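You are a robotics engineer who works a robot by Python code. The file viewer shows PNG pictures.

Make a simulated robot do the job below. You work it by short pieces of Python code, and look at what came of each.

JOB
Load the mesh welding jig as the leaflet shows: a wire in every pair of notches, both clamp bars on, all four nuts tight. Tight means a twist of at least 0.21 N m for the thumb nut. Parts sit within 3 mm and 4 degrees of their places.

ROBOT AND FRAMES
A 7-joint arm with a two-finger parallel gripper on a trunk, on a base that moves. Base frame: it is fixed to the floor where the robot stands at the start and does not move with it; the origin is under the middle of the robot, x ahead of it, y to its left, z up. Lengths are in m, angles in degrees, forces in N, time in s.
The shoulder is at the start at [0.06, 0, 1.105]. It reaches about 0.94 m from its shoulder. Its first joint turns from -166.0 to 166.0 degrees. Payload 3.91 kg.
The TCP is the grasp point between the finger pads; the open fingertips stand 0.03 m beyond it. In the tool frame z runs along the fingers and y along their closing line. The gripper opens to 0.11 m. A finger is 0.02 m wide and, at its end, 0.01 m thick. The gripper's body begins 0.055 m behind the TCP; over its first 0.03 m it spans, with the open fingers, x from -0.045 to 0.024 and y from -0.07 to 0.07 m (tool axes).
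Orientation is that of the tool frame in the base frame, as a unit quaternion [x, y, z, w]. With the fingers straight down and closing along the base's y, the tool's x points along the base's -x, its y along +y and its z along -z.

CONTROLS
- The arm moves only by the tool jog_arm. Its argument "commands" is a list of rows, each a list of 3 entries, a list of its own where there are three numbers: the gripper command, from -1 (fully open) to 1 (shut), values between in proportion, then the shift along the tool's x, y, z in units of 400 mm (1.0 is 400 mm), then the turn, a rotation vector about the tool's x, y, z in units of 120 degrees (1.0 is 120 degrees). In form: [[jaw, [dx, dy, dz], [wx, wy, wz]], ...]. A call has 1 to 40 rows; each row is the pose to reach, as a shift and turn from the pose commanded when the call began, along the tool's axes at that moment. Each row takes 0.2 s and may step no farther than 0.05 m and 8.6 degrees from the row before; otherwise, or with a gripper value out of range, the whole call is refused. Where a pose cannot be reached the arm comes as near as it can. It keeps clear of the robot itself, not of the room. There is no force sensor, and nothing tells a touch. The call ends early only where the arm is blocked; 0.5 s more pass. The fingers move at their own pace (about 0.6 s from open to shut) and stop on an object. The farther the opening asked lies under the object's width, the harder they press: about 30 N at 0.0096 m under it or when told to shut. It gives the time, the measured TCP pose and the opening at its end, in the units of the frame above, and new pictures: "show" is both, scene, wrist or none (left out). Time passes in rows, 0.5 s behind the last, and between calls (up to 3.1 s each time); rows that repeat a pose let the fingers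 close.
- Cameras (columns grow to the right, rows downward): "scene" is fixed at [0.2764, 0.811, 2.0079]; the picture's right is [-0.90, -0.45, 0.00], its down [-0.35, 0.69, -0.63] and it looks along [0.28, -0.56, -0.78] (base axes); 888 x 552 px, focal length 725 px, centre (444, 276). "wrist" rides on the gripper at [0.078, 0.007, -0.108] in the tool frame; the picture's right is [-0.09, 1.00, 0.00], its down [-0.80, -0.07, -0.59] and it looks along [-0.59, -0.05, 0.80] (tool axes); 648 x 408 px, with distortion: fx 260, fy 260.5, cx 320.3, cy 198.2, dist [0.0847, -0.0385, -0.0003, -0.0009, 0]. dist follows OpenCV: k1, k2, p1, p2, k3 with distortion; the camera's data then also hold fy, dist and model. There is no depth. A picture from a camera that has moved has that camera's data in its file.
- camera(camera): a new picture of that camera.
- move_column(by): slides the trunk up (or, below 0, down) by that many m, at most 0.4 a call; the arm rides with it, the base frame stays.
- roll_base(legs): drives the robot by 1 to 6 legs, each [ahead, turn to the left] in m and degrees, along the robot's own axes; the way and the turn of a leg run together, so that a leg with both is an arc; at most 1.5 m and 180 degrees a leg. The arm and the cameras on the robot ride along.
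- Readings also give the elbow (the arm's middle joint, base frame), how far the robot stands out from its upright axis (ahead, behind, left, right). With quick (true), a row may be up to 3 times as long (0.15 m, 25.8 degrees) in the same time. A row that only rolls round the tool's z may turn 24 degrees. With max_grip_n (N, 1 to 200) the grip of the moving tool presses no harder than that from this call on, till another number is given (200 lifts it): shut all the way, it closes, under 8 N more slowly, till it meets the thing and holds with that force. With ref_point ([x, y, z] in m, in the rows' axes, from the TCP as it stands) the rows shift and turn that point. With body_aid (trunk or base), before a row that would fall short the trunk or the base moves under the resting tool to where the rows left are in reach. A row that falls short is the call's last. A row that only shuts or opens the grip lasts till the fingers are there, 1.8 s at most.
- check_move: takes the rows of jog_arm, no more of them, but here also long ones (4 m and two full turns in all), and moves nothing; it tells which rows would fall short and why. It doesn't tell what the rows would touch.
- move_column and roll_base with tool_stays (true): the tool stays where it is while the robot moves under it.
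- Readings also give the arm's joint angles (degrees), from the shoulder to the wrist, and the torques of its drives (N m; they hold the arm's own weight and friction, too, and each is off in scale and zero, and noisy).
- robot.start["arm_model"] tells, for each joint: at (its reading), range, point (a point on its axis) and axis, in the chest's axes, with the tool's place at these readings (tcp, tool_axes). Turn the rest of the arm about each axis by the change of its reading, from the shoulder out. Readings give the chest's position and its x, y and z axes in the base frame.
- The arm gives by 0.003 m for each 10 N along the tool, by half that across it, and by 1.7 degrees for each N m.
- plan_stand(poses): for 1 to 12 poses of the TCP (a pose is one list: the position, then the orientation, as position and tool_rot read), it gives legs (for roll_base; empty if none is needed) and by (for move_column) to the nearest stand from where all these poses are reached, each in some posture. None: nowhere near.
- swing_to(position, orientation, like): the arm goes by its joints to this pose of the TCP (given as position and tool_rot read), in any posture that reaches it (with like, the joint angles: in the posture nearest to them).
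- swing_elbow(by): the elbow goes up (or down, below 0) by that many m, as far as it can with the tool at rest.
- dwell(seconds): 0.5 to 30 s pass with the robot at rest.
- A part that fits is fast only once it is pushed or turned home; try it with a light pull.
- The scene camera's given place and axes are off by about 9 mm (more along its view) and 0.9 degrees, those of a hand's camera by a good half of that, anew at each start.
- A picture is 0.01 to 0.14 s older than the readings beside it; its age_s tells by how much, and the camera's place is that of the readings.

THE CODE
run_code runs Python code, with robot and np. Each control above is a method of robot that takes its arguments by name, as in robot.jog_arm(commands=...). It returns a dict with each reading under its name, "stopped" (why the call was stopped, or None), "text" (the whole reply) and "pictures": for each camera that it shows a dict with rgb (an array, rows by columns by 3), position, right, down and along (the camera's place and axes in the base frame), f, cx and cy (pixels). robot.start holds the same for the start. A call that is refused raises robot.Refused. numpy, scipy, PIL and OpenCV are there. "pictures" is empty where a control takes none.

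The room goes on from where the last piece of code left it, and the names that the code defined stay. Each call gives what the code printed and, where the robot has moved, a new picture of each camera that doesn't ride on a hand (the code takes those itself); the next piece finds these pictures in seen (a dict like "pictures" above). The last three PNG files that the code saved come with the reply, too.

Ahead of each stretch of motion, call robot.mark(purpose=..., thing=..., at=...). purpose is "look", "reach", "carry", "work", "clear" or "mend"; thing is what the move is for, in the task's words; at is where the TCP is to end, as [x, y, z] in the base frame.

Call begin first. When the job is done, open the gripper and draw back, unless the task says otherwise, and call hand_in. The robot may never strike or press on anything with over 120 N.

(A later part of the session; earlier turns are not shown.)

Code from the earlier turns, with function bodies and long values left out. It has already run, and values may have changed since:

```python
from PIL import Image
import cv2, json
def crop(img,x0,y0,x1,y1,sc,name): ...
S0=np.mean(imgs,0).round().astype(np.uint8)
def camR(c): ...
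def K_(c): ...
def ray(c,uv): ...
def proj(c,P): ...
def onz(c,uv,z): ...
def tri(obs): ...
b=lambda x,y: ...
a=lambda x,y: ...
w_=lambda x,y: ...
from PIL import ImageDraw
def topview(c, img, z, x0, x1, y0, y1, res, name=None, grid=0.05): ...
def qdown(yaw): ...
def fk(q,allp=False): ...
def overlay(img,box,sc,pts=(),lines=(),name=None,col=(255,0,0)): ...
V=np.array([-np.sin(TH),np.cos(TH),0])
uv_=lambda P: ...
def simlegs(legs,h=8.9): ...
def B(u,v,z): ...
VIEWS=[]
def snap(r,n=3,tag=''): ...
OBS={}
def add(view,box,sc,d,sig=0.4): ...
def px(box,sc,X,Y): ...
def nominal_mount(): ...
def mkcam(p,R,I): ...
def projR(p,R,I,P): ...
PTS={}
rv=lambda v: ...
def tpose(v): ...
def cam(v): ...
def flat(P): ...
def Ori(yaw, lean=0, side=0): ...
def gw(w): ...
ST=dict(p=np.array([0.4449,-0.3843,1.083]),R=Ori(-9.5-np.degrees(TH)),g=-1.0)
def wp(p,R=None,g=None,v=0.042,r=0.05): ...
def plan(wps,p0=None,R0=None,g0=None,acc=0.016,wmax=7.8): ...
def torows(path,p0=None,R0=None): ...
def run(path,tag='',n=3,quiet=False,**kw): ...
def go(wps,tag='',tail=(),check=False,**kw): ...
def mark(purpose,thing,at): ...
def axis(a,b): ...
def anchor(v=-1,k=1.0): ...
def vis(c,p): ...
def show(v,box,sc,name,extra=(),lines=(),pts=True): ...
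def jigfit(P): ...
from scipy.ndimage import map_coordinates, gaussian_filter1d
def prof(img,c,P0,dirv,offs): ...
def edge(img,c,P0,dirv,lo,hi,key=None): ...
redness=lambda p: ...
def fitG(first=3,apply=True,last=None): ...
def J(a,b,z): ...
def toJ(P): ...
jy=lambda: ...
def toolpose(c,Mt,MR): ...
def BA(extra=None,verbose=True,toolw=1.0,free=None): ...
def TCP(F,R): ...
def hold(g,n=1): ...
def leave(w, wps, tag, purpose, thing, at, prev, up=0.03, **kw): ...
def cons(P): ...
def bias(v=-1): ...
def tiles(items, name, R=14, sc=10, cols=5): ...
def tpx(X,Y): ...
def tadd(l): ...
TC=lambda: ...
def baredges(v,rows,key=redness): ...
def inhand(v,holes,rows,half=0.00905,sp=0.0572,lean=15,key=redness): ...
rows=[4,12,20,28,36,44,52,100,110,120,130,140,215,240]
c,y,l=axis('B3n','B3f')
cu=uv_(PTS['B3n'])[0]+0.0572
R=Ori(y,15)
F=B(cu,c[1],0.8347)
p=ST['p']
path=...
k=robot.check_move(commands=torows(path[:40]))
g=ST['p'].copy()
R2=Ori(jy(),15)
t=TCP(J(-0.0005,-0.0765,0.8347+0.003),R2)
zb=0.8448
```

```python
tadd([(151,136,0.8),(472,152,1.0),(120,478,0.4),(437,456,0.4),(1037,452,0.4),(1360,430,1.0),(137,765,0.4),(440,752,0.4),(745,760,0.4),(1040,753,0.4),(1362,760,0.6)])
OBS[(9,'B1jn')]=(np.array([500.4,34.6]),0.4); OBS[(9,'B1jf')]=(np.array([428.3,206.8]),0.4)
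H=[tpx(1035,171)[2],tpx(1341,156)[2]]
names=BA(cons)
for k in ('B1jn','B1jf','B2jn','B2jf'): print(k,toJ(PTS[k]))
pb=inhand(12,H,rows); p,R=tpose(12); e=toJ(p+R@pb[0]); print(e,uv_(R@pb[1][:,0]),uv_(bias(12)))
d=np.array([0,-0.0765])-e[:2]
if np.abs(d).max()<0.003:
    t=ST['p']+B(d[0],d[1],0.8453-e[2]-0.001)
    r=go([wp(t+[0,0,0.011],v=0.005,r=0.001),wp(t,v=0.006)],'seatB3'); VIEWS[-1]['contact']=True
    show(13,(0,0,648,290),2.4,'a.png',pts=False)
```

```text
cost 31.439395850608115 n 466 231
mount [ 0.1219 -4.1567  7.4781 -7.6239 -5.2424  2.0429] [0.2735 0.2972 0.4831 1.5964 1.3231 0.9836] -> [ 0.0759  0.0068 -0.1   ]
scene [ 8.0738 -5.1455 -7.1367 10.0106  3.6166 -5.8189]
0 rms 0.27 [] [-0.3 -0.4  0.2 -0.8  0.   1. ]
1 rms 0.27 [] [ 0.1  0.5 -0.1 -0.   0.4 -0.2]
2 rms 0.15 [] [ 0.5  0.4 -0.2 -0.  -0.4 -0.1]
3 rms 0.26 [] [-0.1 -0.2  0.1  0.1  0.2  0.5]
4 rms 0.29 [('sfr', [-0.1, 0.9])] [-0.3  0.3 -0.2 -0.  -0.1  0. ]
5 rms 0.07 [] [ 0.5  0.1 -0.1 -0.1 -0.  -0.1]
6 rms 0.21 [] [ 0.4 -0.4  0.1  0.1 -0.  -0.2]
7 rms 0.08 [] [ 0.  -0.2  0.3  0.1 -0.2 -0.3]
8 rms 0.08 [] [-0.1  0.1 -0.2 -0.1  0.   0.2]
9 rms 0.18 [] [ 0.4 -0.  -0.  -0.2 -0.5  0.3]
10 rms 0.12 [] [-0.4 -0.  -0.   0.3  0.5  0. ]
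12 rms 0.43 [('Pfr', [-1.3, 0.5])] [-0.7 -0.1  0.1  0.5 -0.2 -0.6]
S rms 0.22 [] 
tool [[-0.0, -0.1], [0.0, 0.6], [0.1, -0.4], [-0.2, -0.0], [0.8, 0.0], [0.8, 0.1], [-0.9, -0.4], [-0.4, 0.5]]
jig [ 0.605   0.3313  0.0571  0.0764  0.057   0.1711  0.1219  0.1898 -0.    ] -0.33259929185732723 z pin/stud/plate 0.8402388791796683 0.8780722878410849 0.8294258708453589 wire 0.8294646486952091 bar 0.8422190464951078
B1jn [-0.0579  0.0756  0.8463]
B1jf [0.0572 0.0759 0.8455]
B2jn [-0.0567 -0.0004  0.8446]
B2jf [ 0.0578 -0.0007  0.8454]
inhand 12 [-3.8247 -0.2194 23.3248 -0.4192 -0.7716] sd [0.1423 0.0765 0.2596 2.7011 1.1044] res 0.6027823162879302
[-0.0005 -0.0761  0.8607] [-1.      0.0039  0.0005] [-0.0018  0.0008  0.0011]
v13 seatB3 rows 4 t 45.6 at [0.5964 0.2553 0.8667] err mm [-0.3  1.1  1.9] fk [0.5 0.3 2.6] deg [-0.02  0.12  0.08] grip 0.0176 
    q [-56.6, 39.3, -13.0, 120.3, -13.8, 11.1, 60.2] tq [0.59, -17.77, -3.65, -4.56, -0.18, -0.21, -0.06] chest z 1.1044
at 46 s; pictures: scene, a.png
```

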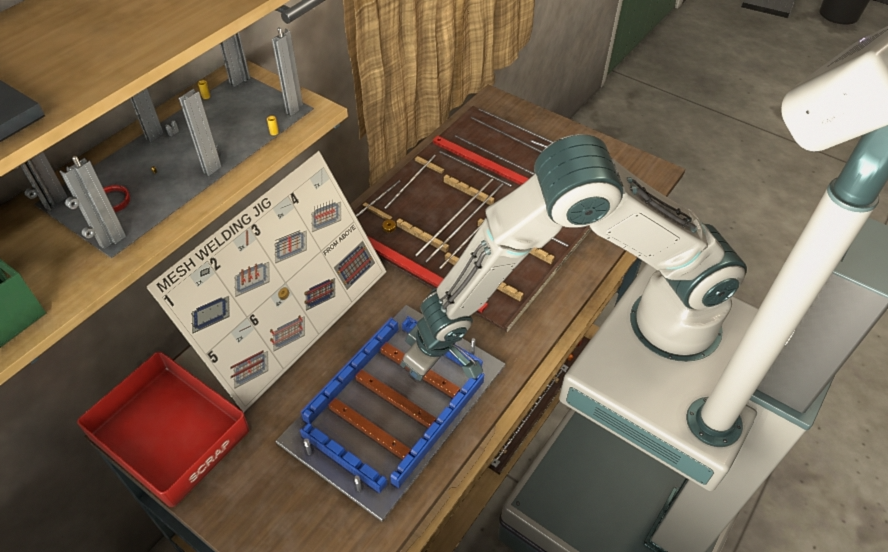

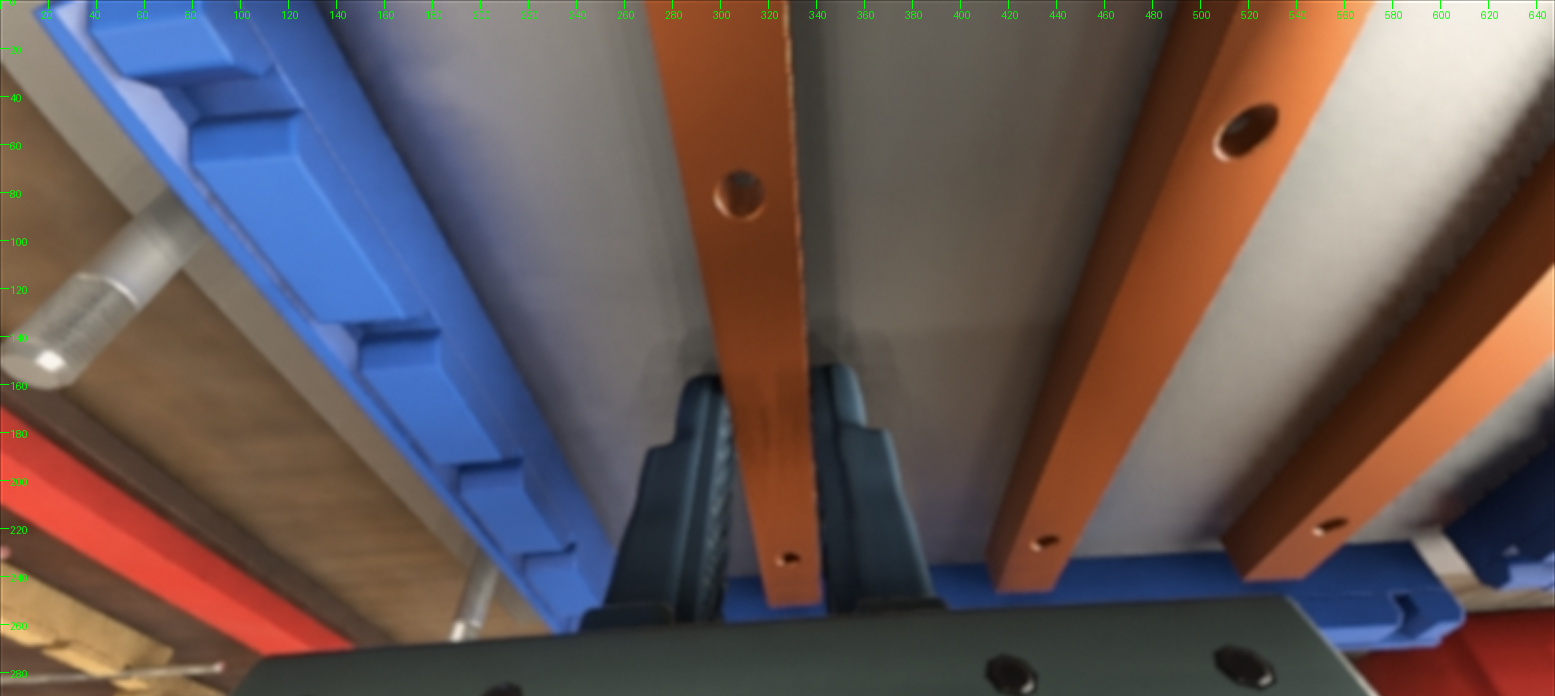

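```python
def jview(v,z,a0,a1,b0,b1,res=0.00015,frame=None,step=0.01,img=None):
    # up = +a, right = -b ; plane at height z
    c=cam(v); img=(S0 if v=='S' else VIEWS[v]['rgb']) if img is None else img
    As=np.arange(a1,a0,-res); Bs=np.arange(b1,b0,-res); Bb,Aa=np.meshgrid(Bs,As); F=frame or J
    o0=F(0,0,z); ea=F(1,0,z)-o0; eb=F(0,1,z)-o0
    P=o0+Aa.reshape(-1,1)*ea+Bb.reshape(-1,1)*eb
    uv=proj(c,P).astype(np.float32); Q=(P-c['position'])@camR(c); uv[(Q[:,2]<0.01)|(np.hypot(Q[:,0],Q[:,1])>1.55*Q[:,2])]=-100
    im=Image.fromarray(cv2.remap(img,uv[:,0].reshape(Aa.shape),uv[:,1].reshape(Aa.shape),cv2.INTER_CUBIC)); d=ImageDraw.Draw(im)
    for ga in np.arange(np.ceil(a0/step)*step,a1,step):
        r_=(a1-ga)/res; d.text((2,r_-5),'%d'%round(ga*1e3),fill=(0,255,0))
        for gb in np.arange(np.ceil(b0/step)*step,b1,step):
            cc=(b1-gb)/res; d.line([(cc-2,r_),(cc+2,r_)],fill=(0,255,0)); d.line([(cc,r_-2),(cc,r_+2)],fill=(0,255,0))
    for gb in np.arange(np.ceil(b0/step)*step,b1,step): d.text(((b1-gb)/res-10,2),'%d'%round(gb*1e3),fill=(0,255,0))
    d.text((30,16),'v%s z%.4f'%(v,z),fill=(255,255,0))
    return im
def hcat(ims,name):
    o=Image.new('RGB',(sum(i.width+4 for i in ims),max(i.height for i in ims))); x=0
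    for i in ims: o.paste(i,(x,0)); x+=i.width+4
    o.save(name)
def vcat(ims,name):
    o=Image.new('RGB',(max(i.width for i in ims),sum(i.height+4 for i in ims))); x=0
    for i in ims: o.paste(i,(0,x)); x+=i.height+4
    o.save(name)
z=0.8525
hcat([jview(v,z,-0.095,0.1,0.125,0.175) for v in (4,5,9,'S')],'a.png')
hcat([jview(v,z,-0.095,0.1,-0.175,-0.125) for v in (4,12,13,'S')],'b.png')
```

```text
at 46 s; pictures: a.png, b.png
```

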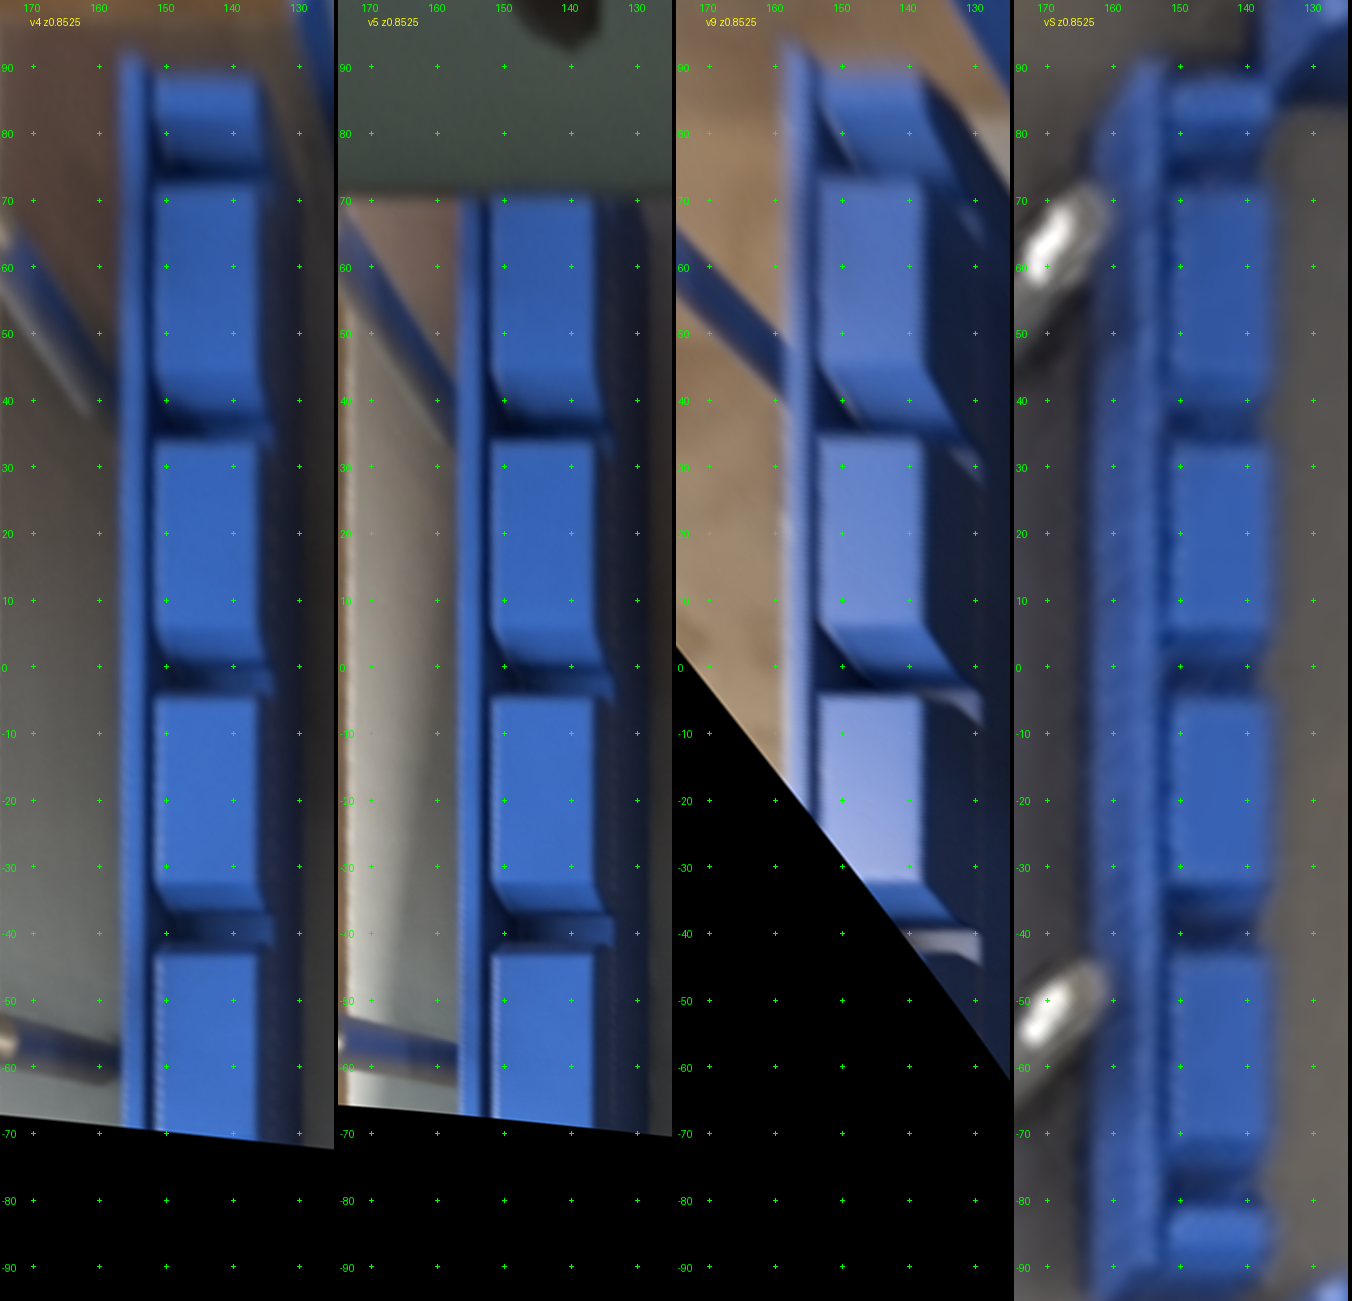

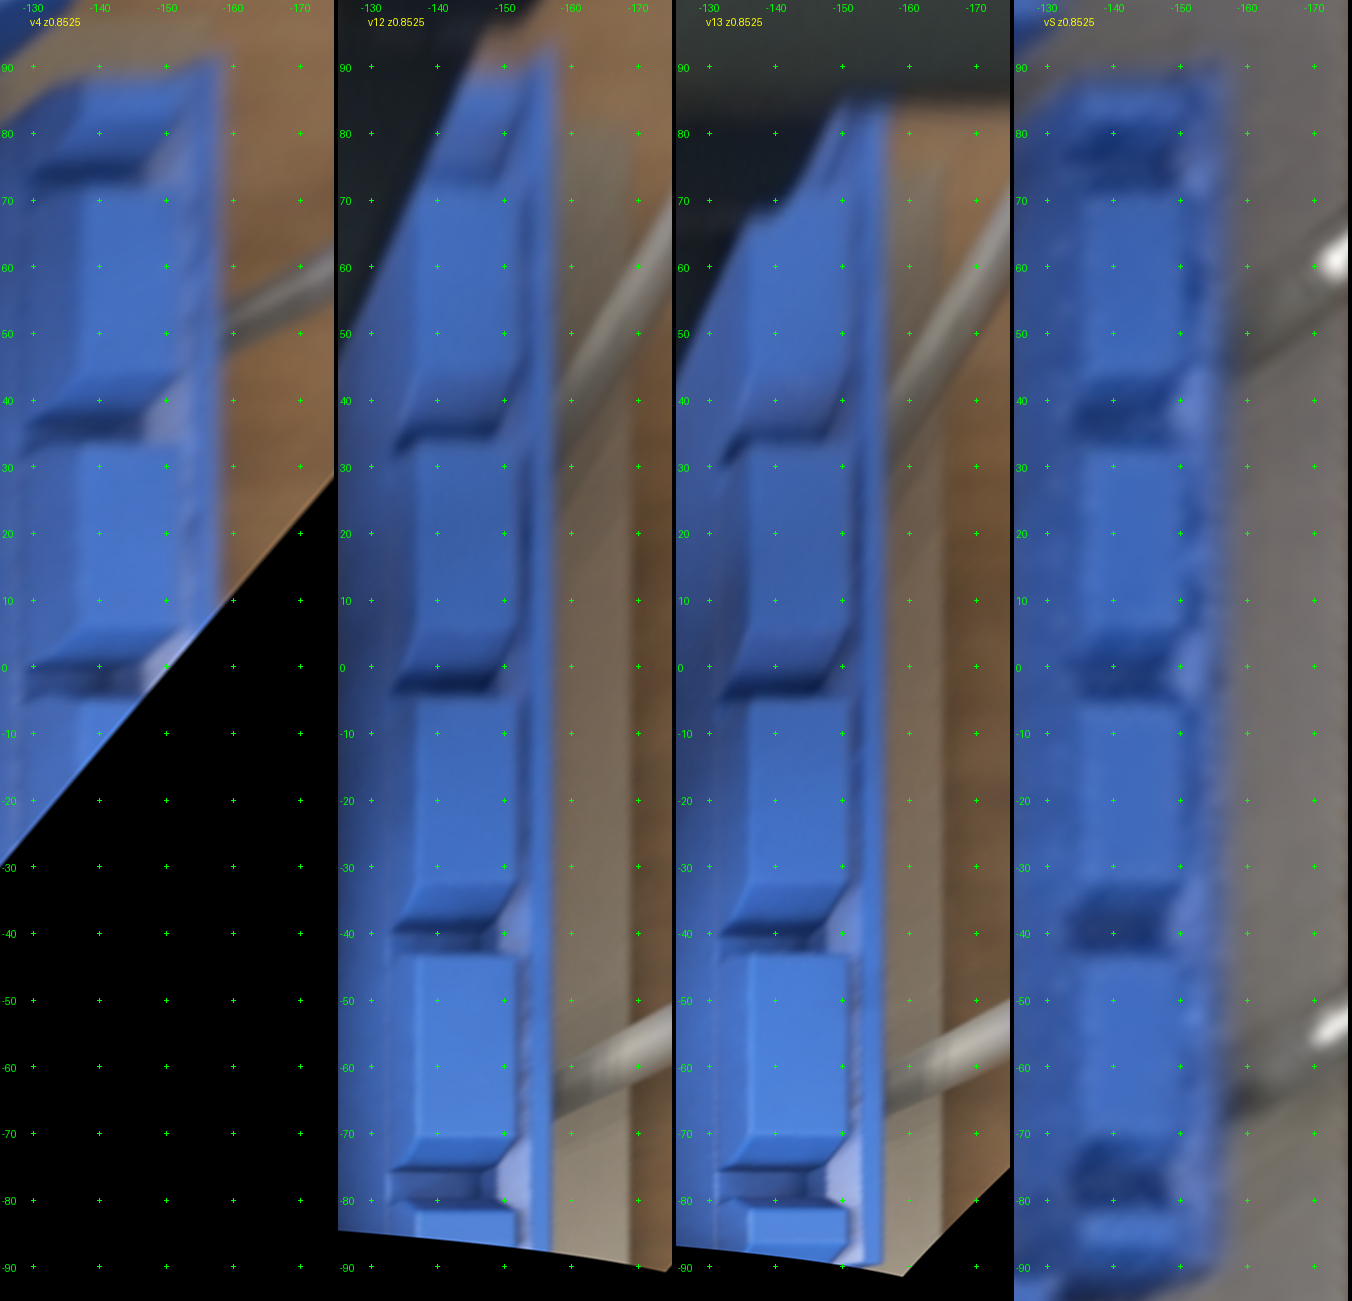

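```python
overlay(VIEWS[13]['rgb'],(5,0,195,160),7,name='a.png')
z=0.8578
vcat([jview(v,z,0.08,0.118,-0.135,0.135,res=0.00018) for v in (4,9,12,'S')]+[jview('S',z,-0.118,-0.08,-0.135,0.135,res=0.00018)],'b.png')
```

```text
at 46 s; pictures: a.png, b.png
```

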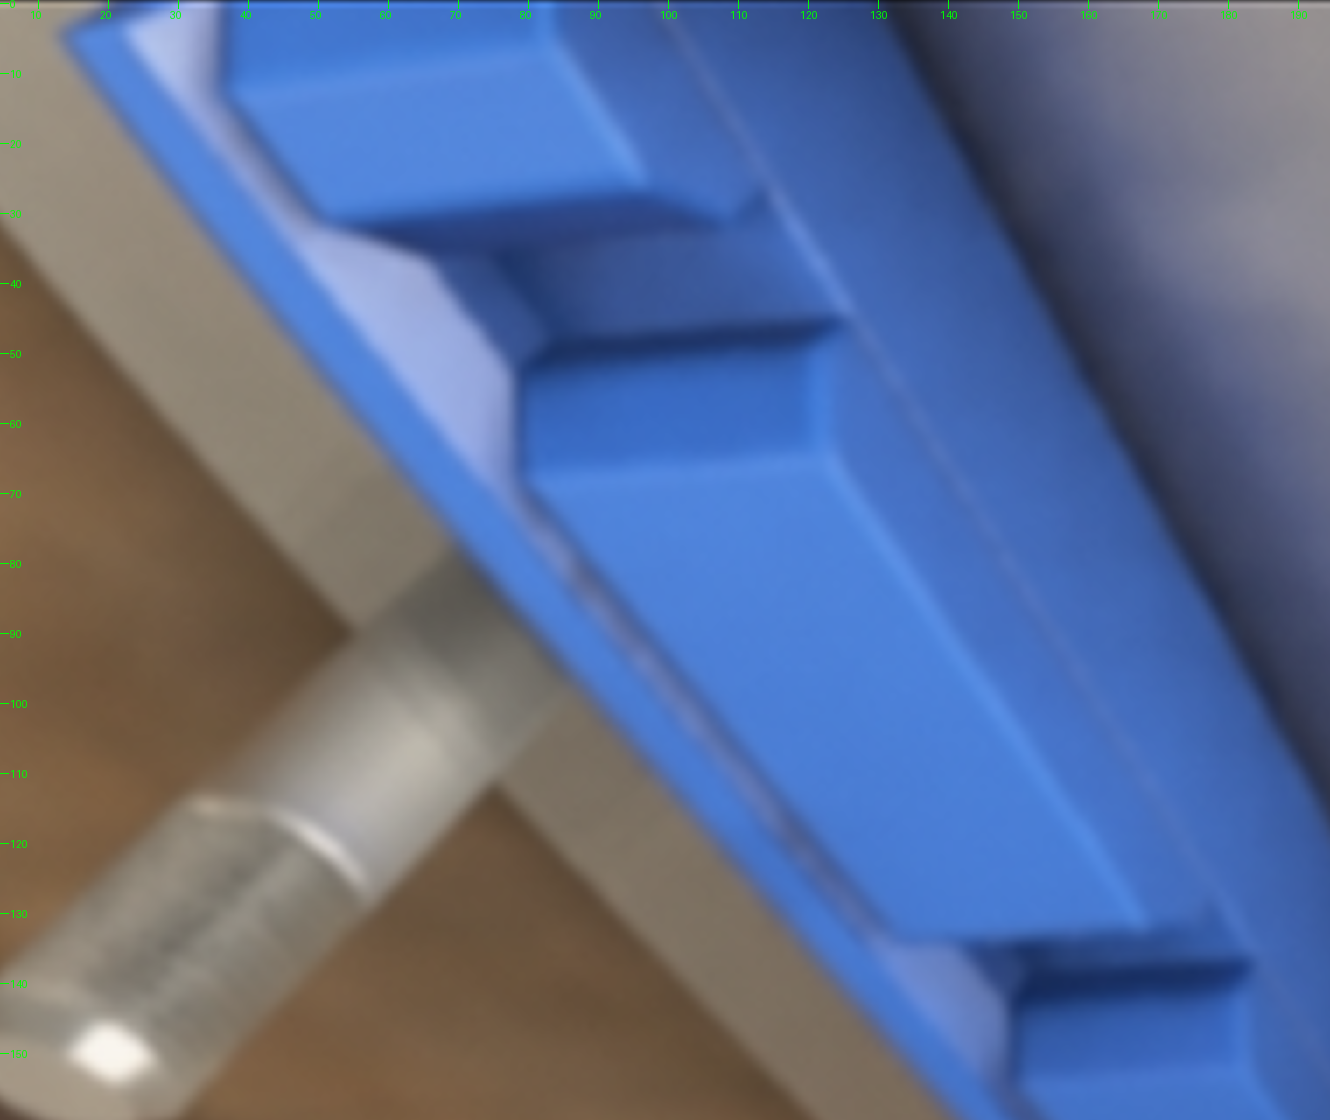

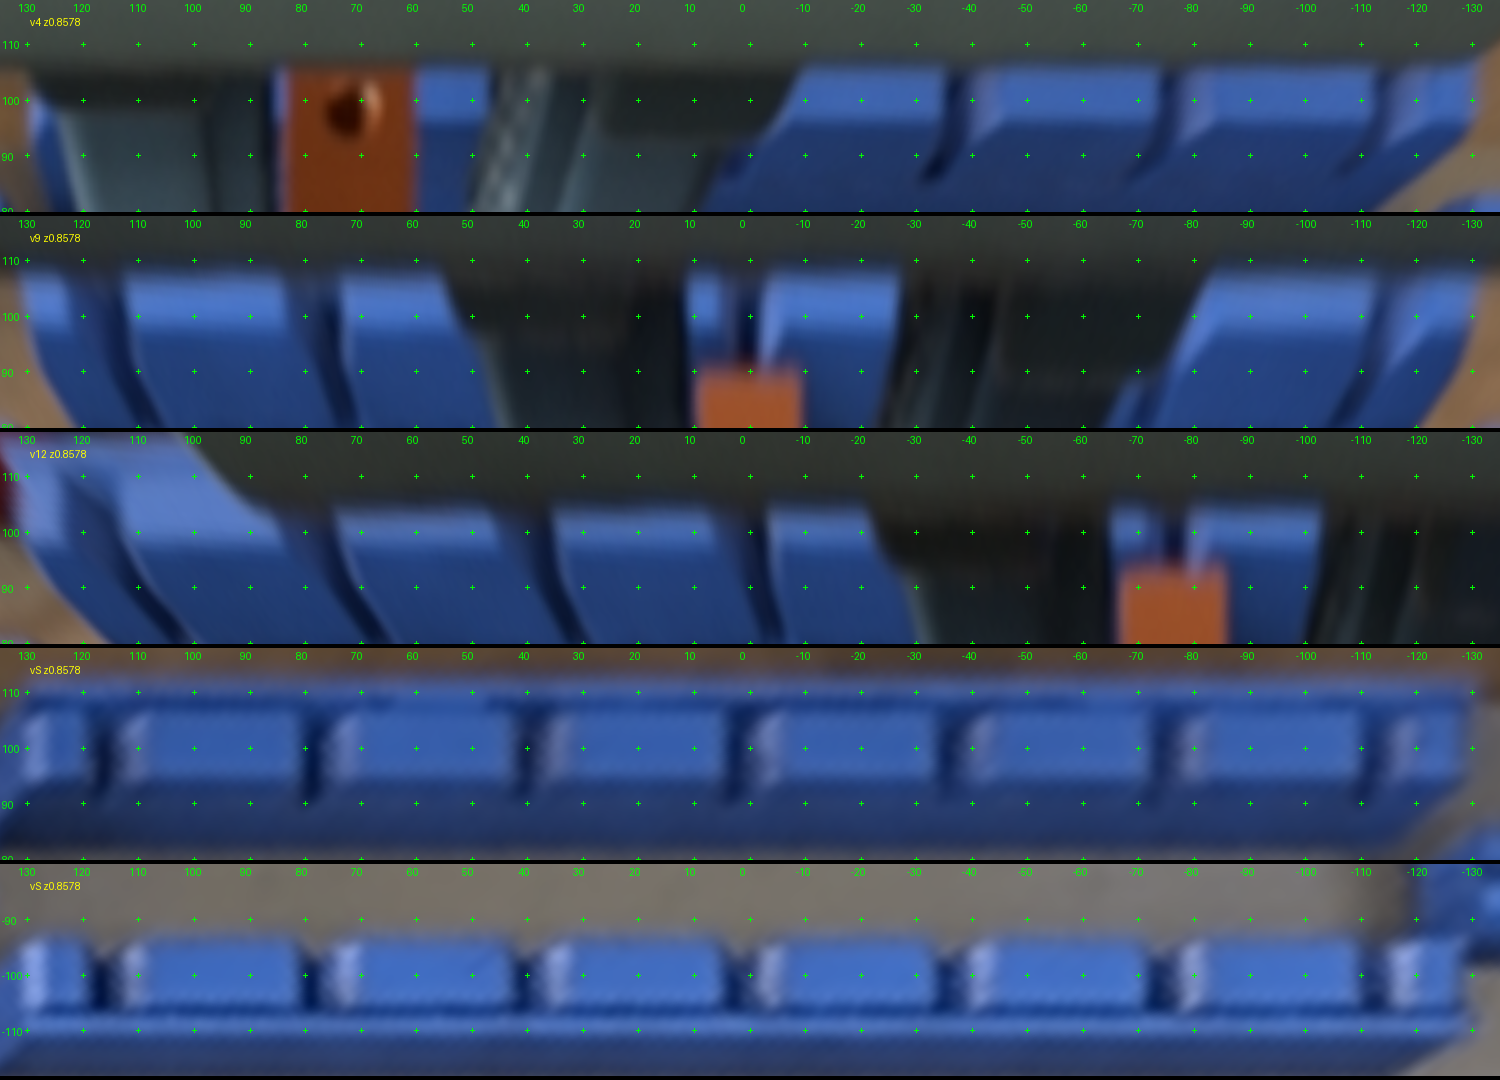

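```python
fitG(apply=True,last=4)
def wire(k):
    a_,b_=(k+'n',k+'f') if k+'n' in PTS else (k+'r',k+'l')
    A,Bq=PTS[a_],PTS[b_]; d=(Bq-A)/np.linalg.norm(Bq-A); du=uv_(d)
    return (A+Bq)/2,d,np.degrees(np.arctan2(du[1],du[0]))
def chk(path):
    k=robot.check_move(commands=torows(path[:40]))
    if 'every row' not in k['text']: print('CHECK',k['text']); return False
    return True
c,d,y=wire('L8'); print(uv_(c),y)
OFF=-0.025
R=Ori(y); F=c+OFF*d+[0,0,-0.005]; g=TCP(F,R)
p=ST['p']
path=hold(gw(0.03))+plan([wp(p+[0,0,0.09],r=0.06),wp(g+[0,0,0.11],R,g=gw(0.018),r=0.08),wp(g+[0,0,0.025],r=0.01),wp(g,v=0.012)],g0=gw(0.03))
if chk(path):
    mark('reach','long wire',g); r=run(path,'atL8'); show(len(VIEWS)-1,(0,0,648,290),2.4,'a.png')
```

```text
G [-0.4252  0.3574  0.4896  0.2253  0.3148 -0.2757]
   8 gripB2 [-0.  -0.9 -0.1] [ 0.04 -0.08 -0.01]
   9 abovePinM [-0.3  0.2  0.8] [-0.02  0.07  0.08]
   11 gripB3 [-1.   0.4  0.4] [ 0.14  0.   -0.17]
   12 abovePinR [-1.3  0.5  0.6] [-0.06  0.03  0.09]
[ 0.7538 -0.1198  0.8423] 89.5147259976342
v14 atL8 rows 23 t 50.8 at [ 0.7529 -0.145   0.8678] err mm [-0.7 -0.2  0.5] fk [-0.2 -1.1  0.3] deg [ 0.07 -0.07 -0.24] grip 0.0176 
    q [27.0, 47.8, 22.8, 101.5, -28.7, 36.5, -77.4] tq [0.21, -19.69, 1.55, -4.68, -0.11, 0.07, -0.1] chest z 1.1046
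at 51 s; pictures: scene, a.png
```

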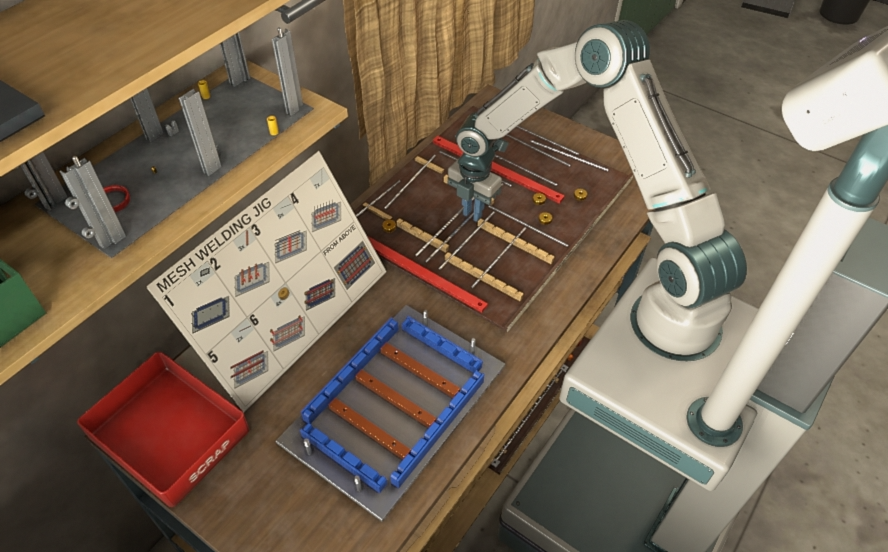

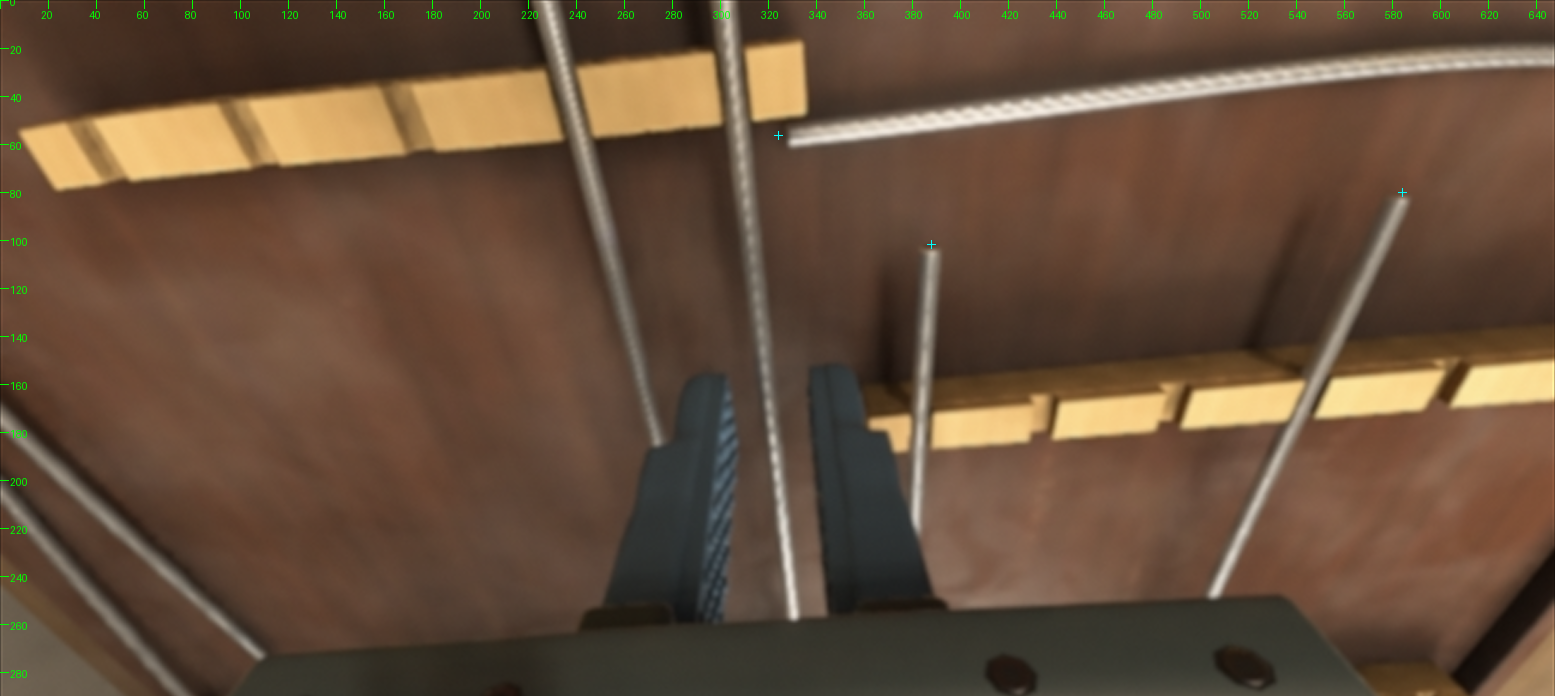

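```python
FB=lambda a,b,z:B(a,b,z)
jview(14,0.8295,0.52,0.78,-0.225,-0.15,res=0.0002,frame=FB).rotate(90,expand=True).save('b.png')
tiles([(14,PTS[k],k) for k in ('S6f','S9r','S10r')]+[(12,PTS[k],k) for k in ('S10l','S9l','L8l','R2n')]+[(9,PTS[k],k) for k in ('S9l','L8l')],'a.png')
```

```text
at 51 s; pictures: b.png, a.png
```

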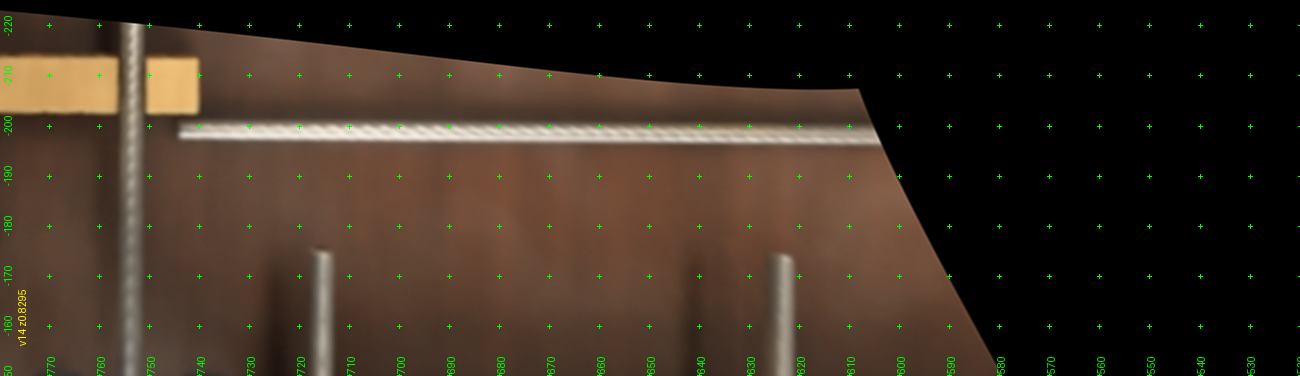

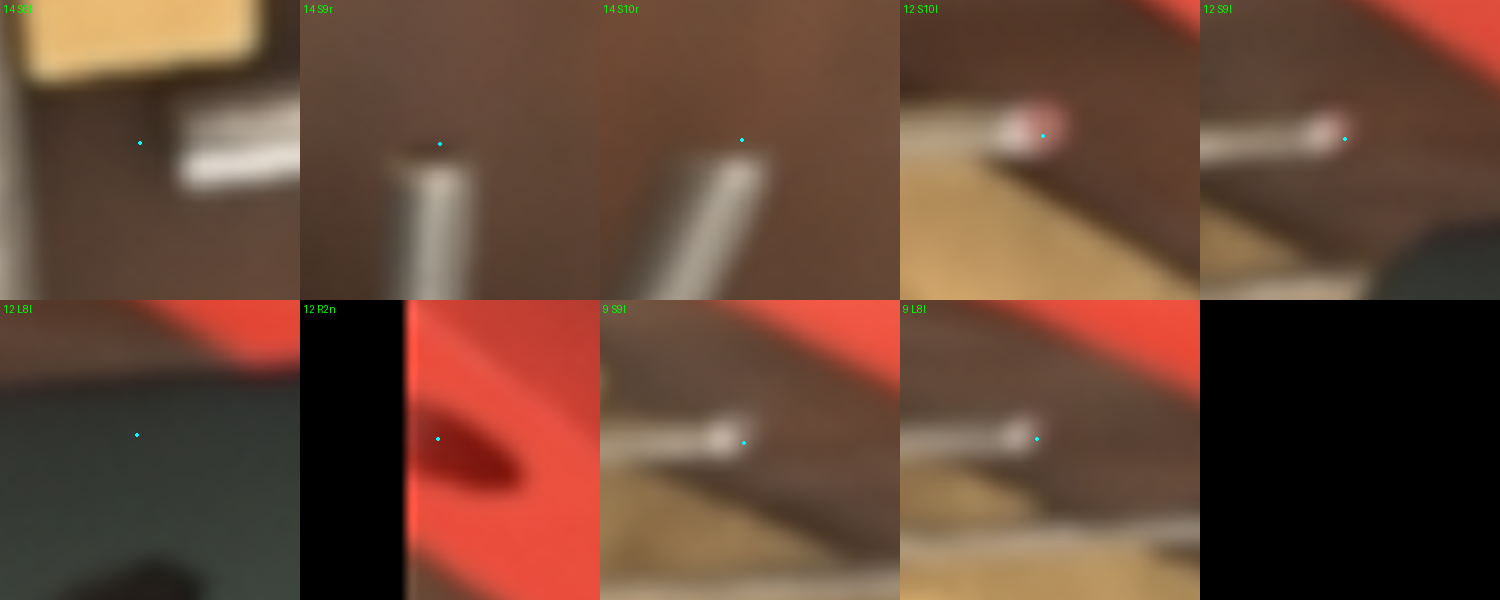

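```python
tadd([(183,143,0.5),(430,165,0.5),(728,158,0.5),(1040,128,0.5),(1331,134,0.5),(735,435,0.5),(1028,433,0.5)])
names=BA(cons,verbose=False)
c,d,y=wire('L8'); p,R=tpose(14); print('wire in tool',R.T@(c-p),R.T@d, np.linalg.norm(PTS['L8l']-PTS['L8r']),np.linalg.norm(PTS['S9l']-PTS['S9r']),uv_(bias(14)))
HW=R.T@(c-p)
def wirefit(v,z0=0.027,rows=None,verbose=True):
    # held wire's centre line in the tool frame, from its picture near the hand (y offset and yaw at an assumed depth)
    img=VIEWS[v]['rgb'].astype(float).mean(2); c=TC(); o=[]
    for x in np.arange(0.072,0.015,-0.004):
        offs=np.arange(-0.006,0.006,0.00005); uv=proj(c,np.array([x,0,z0])+offs[:,None]*np.array([0,1,0]))
        f=map_coordinates(img,[uv[:,1],uv[:,0]],order=3); o.append((x,f))
    return o
r=run(hold(1.0),'closeL8')
ZL=0.8469
if r['grip_width']>0.001:
    g=ST['p'].copy(); R2=Ori(90+jy()); t=J(0.0764,0,ZL)-R2@(HW*[1,0,1])
    mark('carry','long wire',t)
    go([wp(g+[0,0,0.09],r=0.06),wp(t+[0,0,0.10],R2,r=0.06),wp(t+[0,0,0.03],r=0.01),wp(t+[0,0,0.013],v=0.012)],'aboveL1',check=True)
    show(len(VIEWS)-1,(0,0,648,290),2.4,'b.png',pts=False)
    Sn=robot.camera(camera='scene')['pictures']['scene']['rgb']
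    p,R=tpose(len(VIEWS)-1); cw=p+R@(HW*[1,0,1])
    overlay(Sn,(280,295,440,440),8,pts=[proj(cam('S'),cw+s*0.1495*R[:,0]) for s in (-1,1)],name='a.png')
```

```text
jig [ 0.6049  0.3313  0.0571  0.0764  0.0569  0.171   0.1218  0.1897 -0.    ] -0.30804886992715397 z pin/stud/plate 0.8404462728984923 0.8782714144613923 0.829503938538348 wire 0.8296884912017194 bar 0.8423321349630191
wire in tool [-0.0253 -0.0001  0.0256] [-1.      0.0066  0.001 ] 0.3004295432907024 0.2099627146950226 [-0.0005 -0.0004  0.0005]
v15 closeL8 rows 1 t 51.3 at [ 0.753  -0.145   0.8678] err mm [-0.6 -0.2  0.5] fk [-0.3 -1.   0.5] deg [ 0.08 -0.07 -0.24] grip 0.0026 
    q [27.0, 47.8, 22.8, 101.5, -28.7, 36.5, -77.4] tq [0.45, -19.01, 1.5, -4.91, -0.14, 0.0, -0.11] chest z 1.1046
v16 aboveL1 rows 19 t 55.5 at [0.6825 0.3044 0.8864] err mm [ 1.3 -1.2  0.9] fk [ 1.5 -1.6  0.7] deg [-0.06 -0.05  0.11] grip 0.0026 
    q [-23.0, 50.5, 24.1, 91.4, -27.1, 44.0, -31.3] tq [0.24, -21.01, 1.82, -5.24, -0.21, 0.1, -0.09] chest z 1.1046
at 56 s; pictures: scene, b.png, a.png
```

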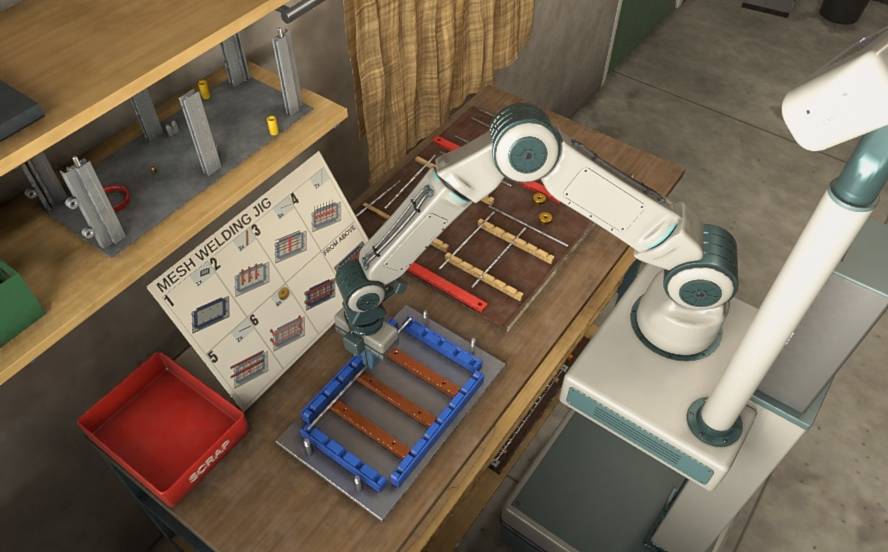

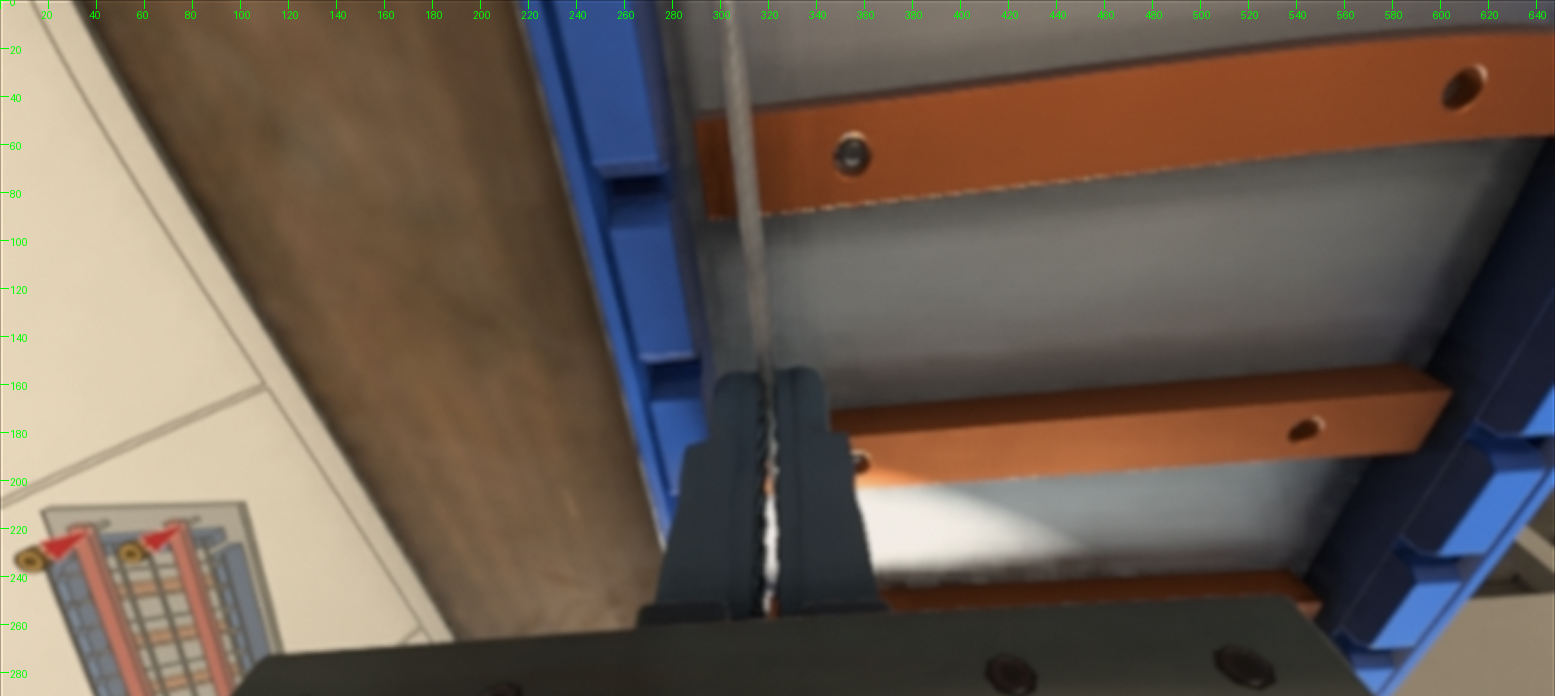

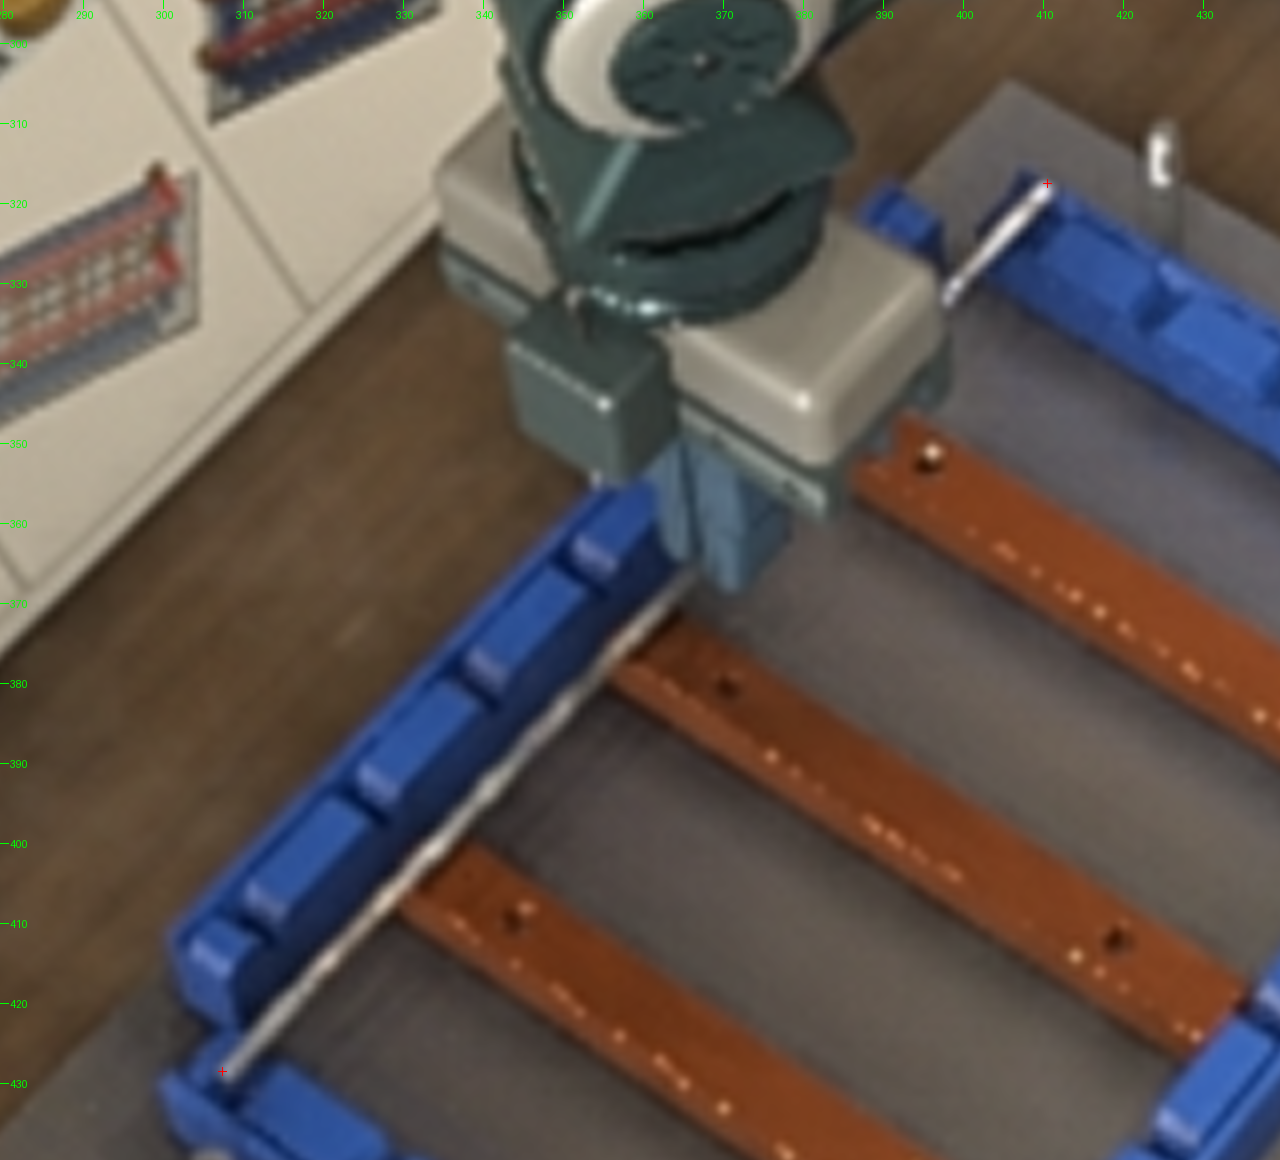

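```python
zb=0.8453
tiles([(16,J(0.0572,-0.0765,zb),'B3jf'),(16,J(-0.0572,-0.0765,zb),'B3jn'),(16,PTS['B2jn'],'B2jn'),(16,PTS['pfr'],'pfr'),(13,J(-0.0572,-0.0765,zb),'B3jn'),(13,J(0.0572,-0.0765,zb),'B3jf'),(13,PTS['B2jn'],'B2jn'),(13,PTS['B2jf'],'B2jf'),(13,PTS['B1jf'],'B1jf')],'a.png')
def heldline(v,z0):
    img=VIEWS[v]['rgb'].astype(float); c=TC(); ims=[]
    X,Y=np.meshgrid(np.arange(0.078,0.005,-0.0001),np.arange(-0.006,0.006,0.0001))
    uv=proj(c,np.c_[X.ravel(),Y.ravel(),np.full(X.size,z0)]).astype(np.float32)
    o=Image.fromarray(cv2.remap(VIEWS[v]['rgb'],uv[:,0].reshape(X.shape),uv[:,1].reshape(X.shape),cv2.INTER_CUBIC)); d=ImageDraw.Draw(o)
    for x in range(0,o.width,20): d.line([(x,60),(x+5,60)],fill=(0,255,0))
    return o.resize((o.width*2,o.height*2))
vcat([heldline(v,0.0256) for v in (14,15,16)],'b.png')
```

```text
at 56 s; pictures: a.png, b.png
```

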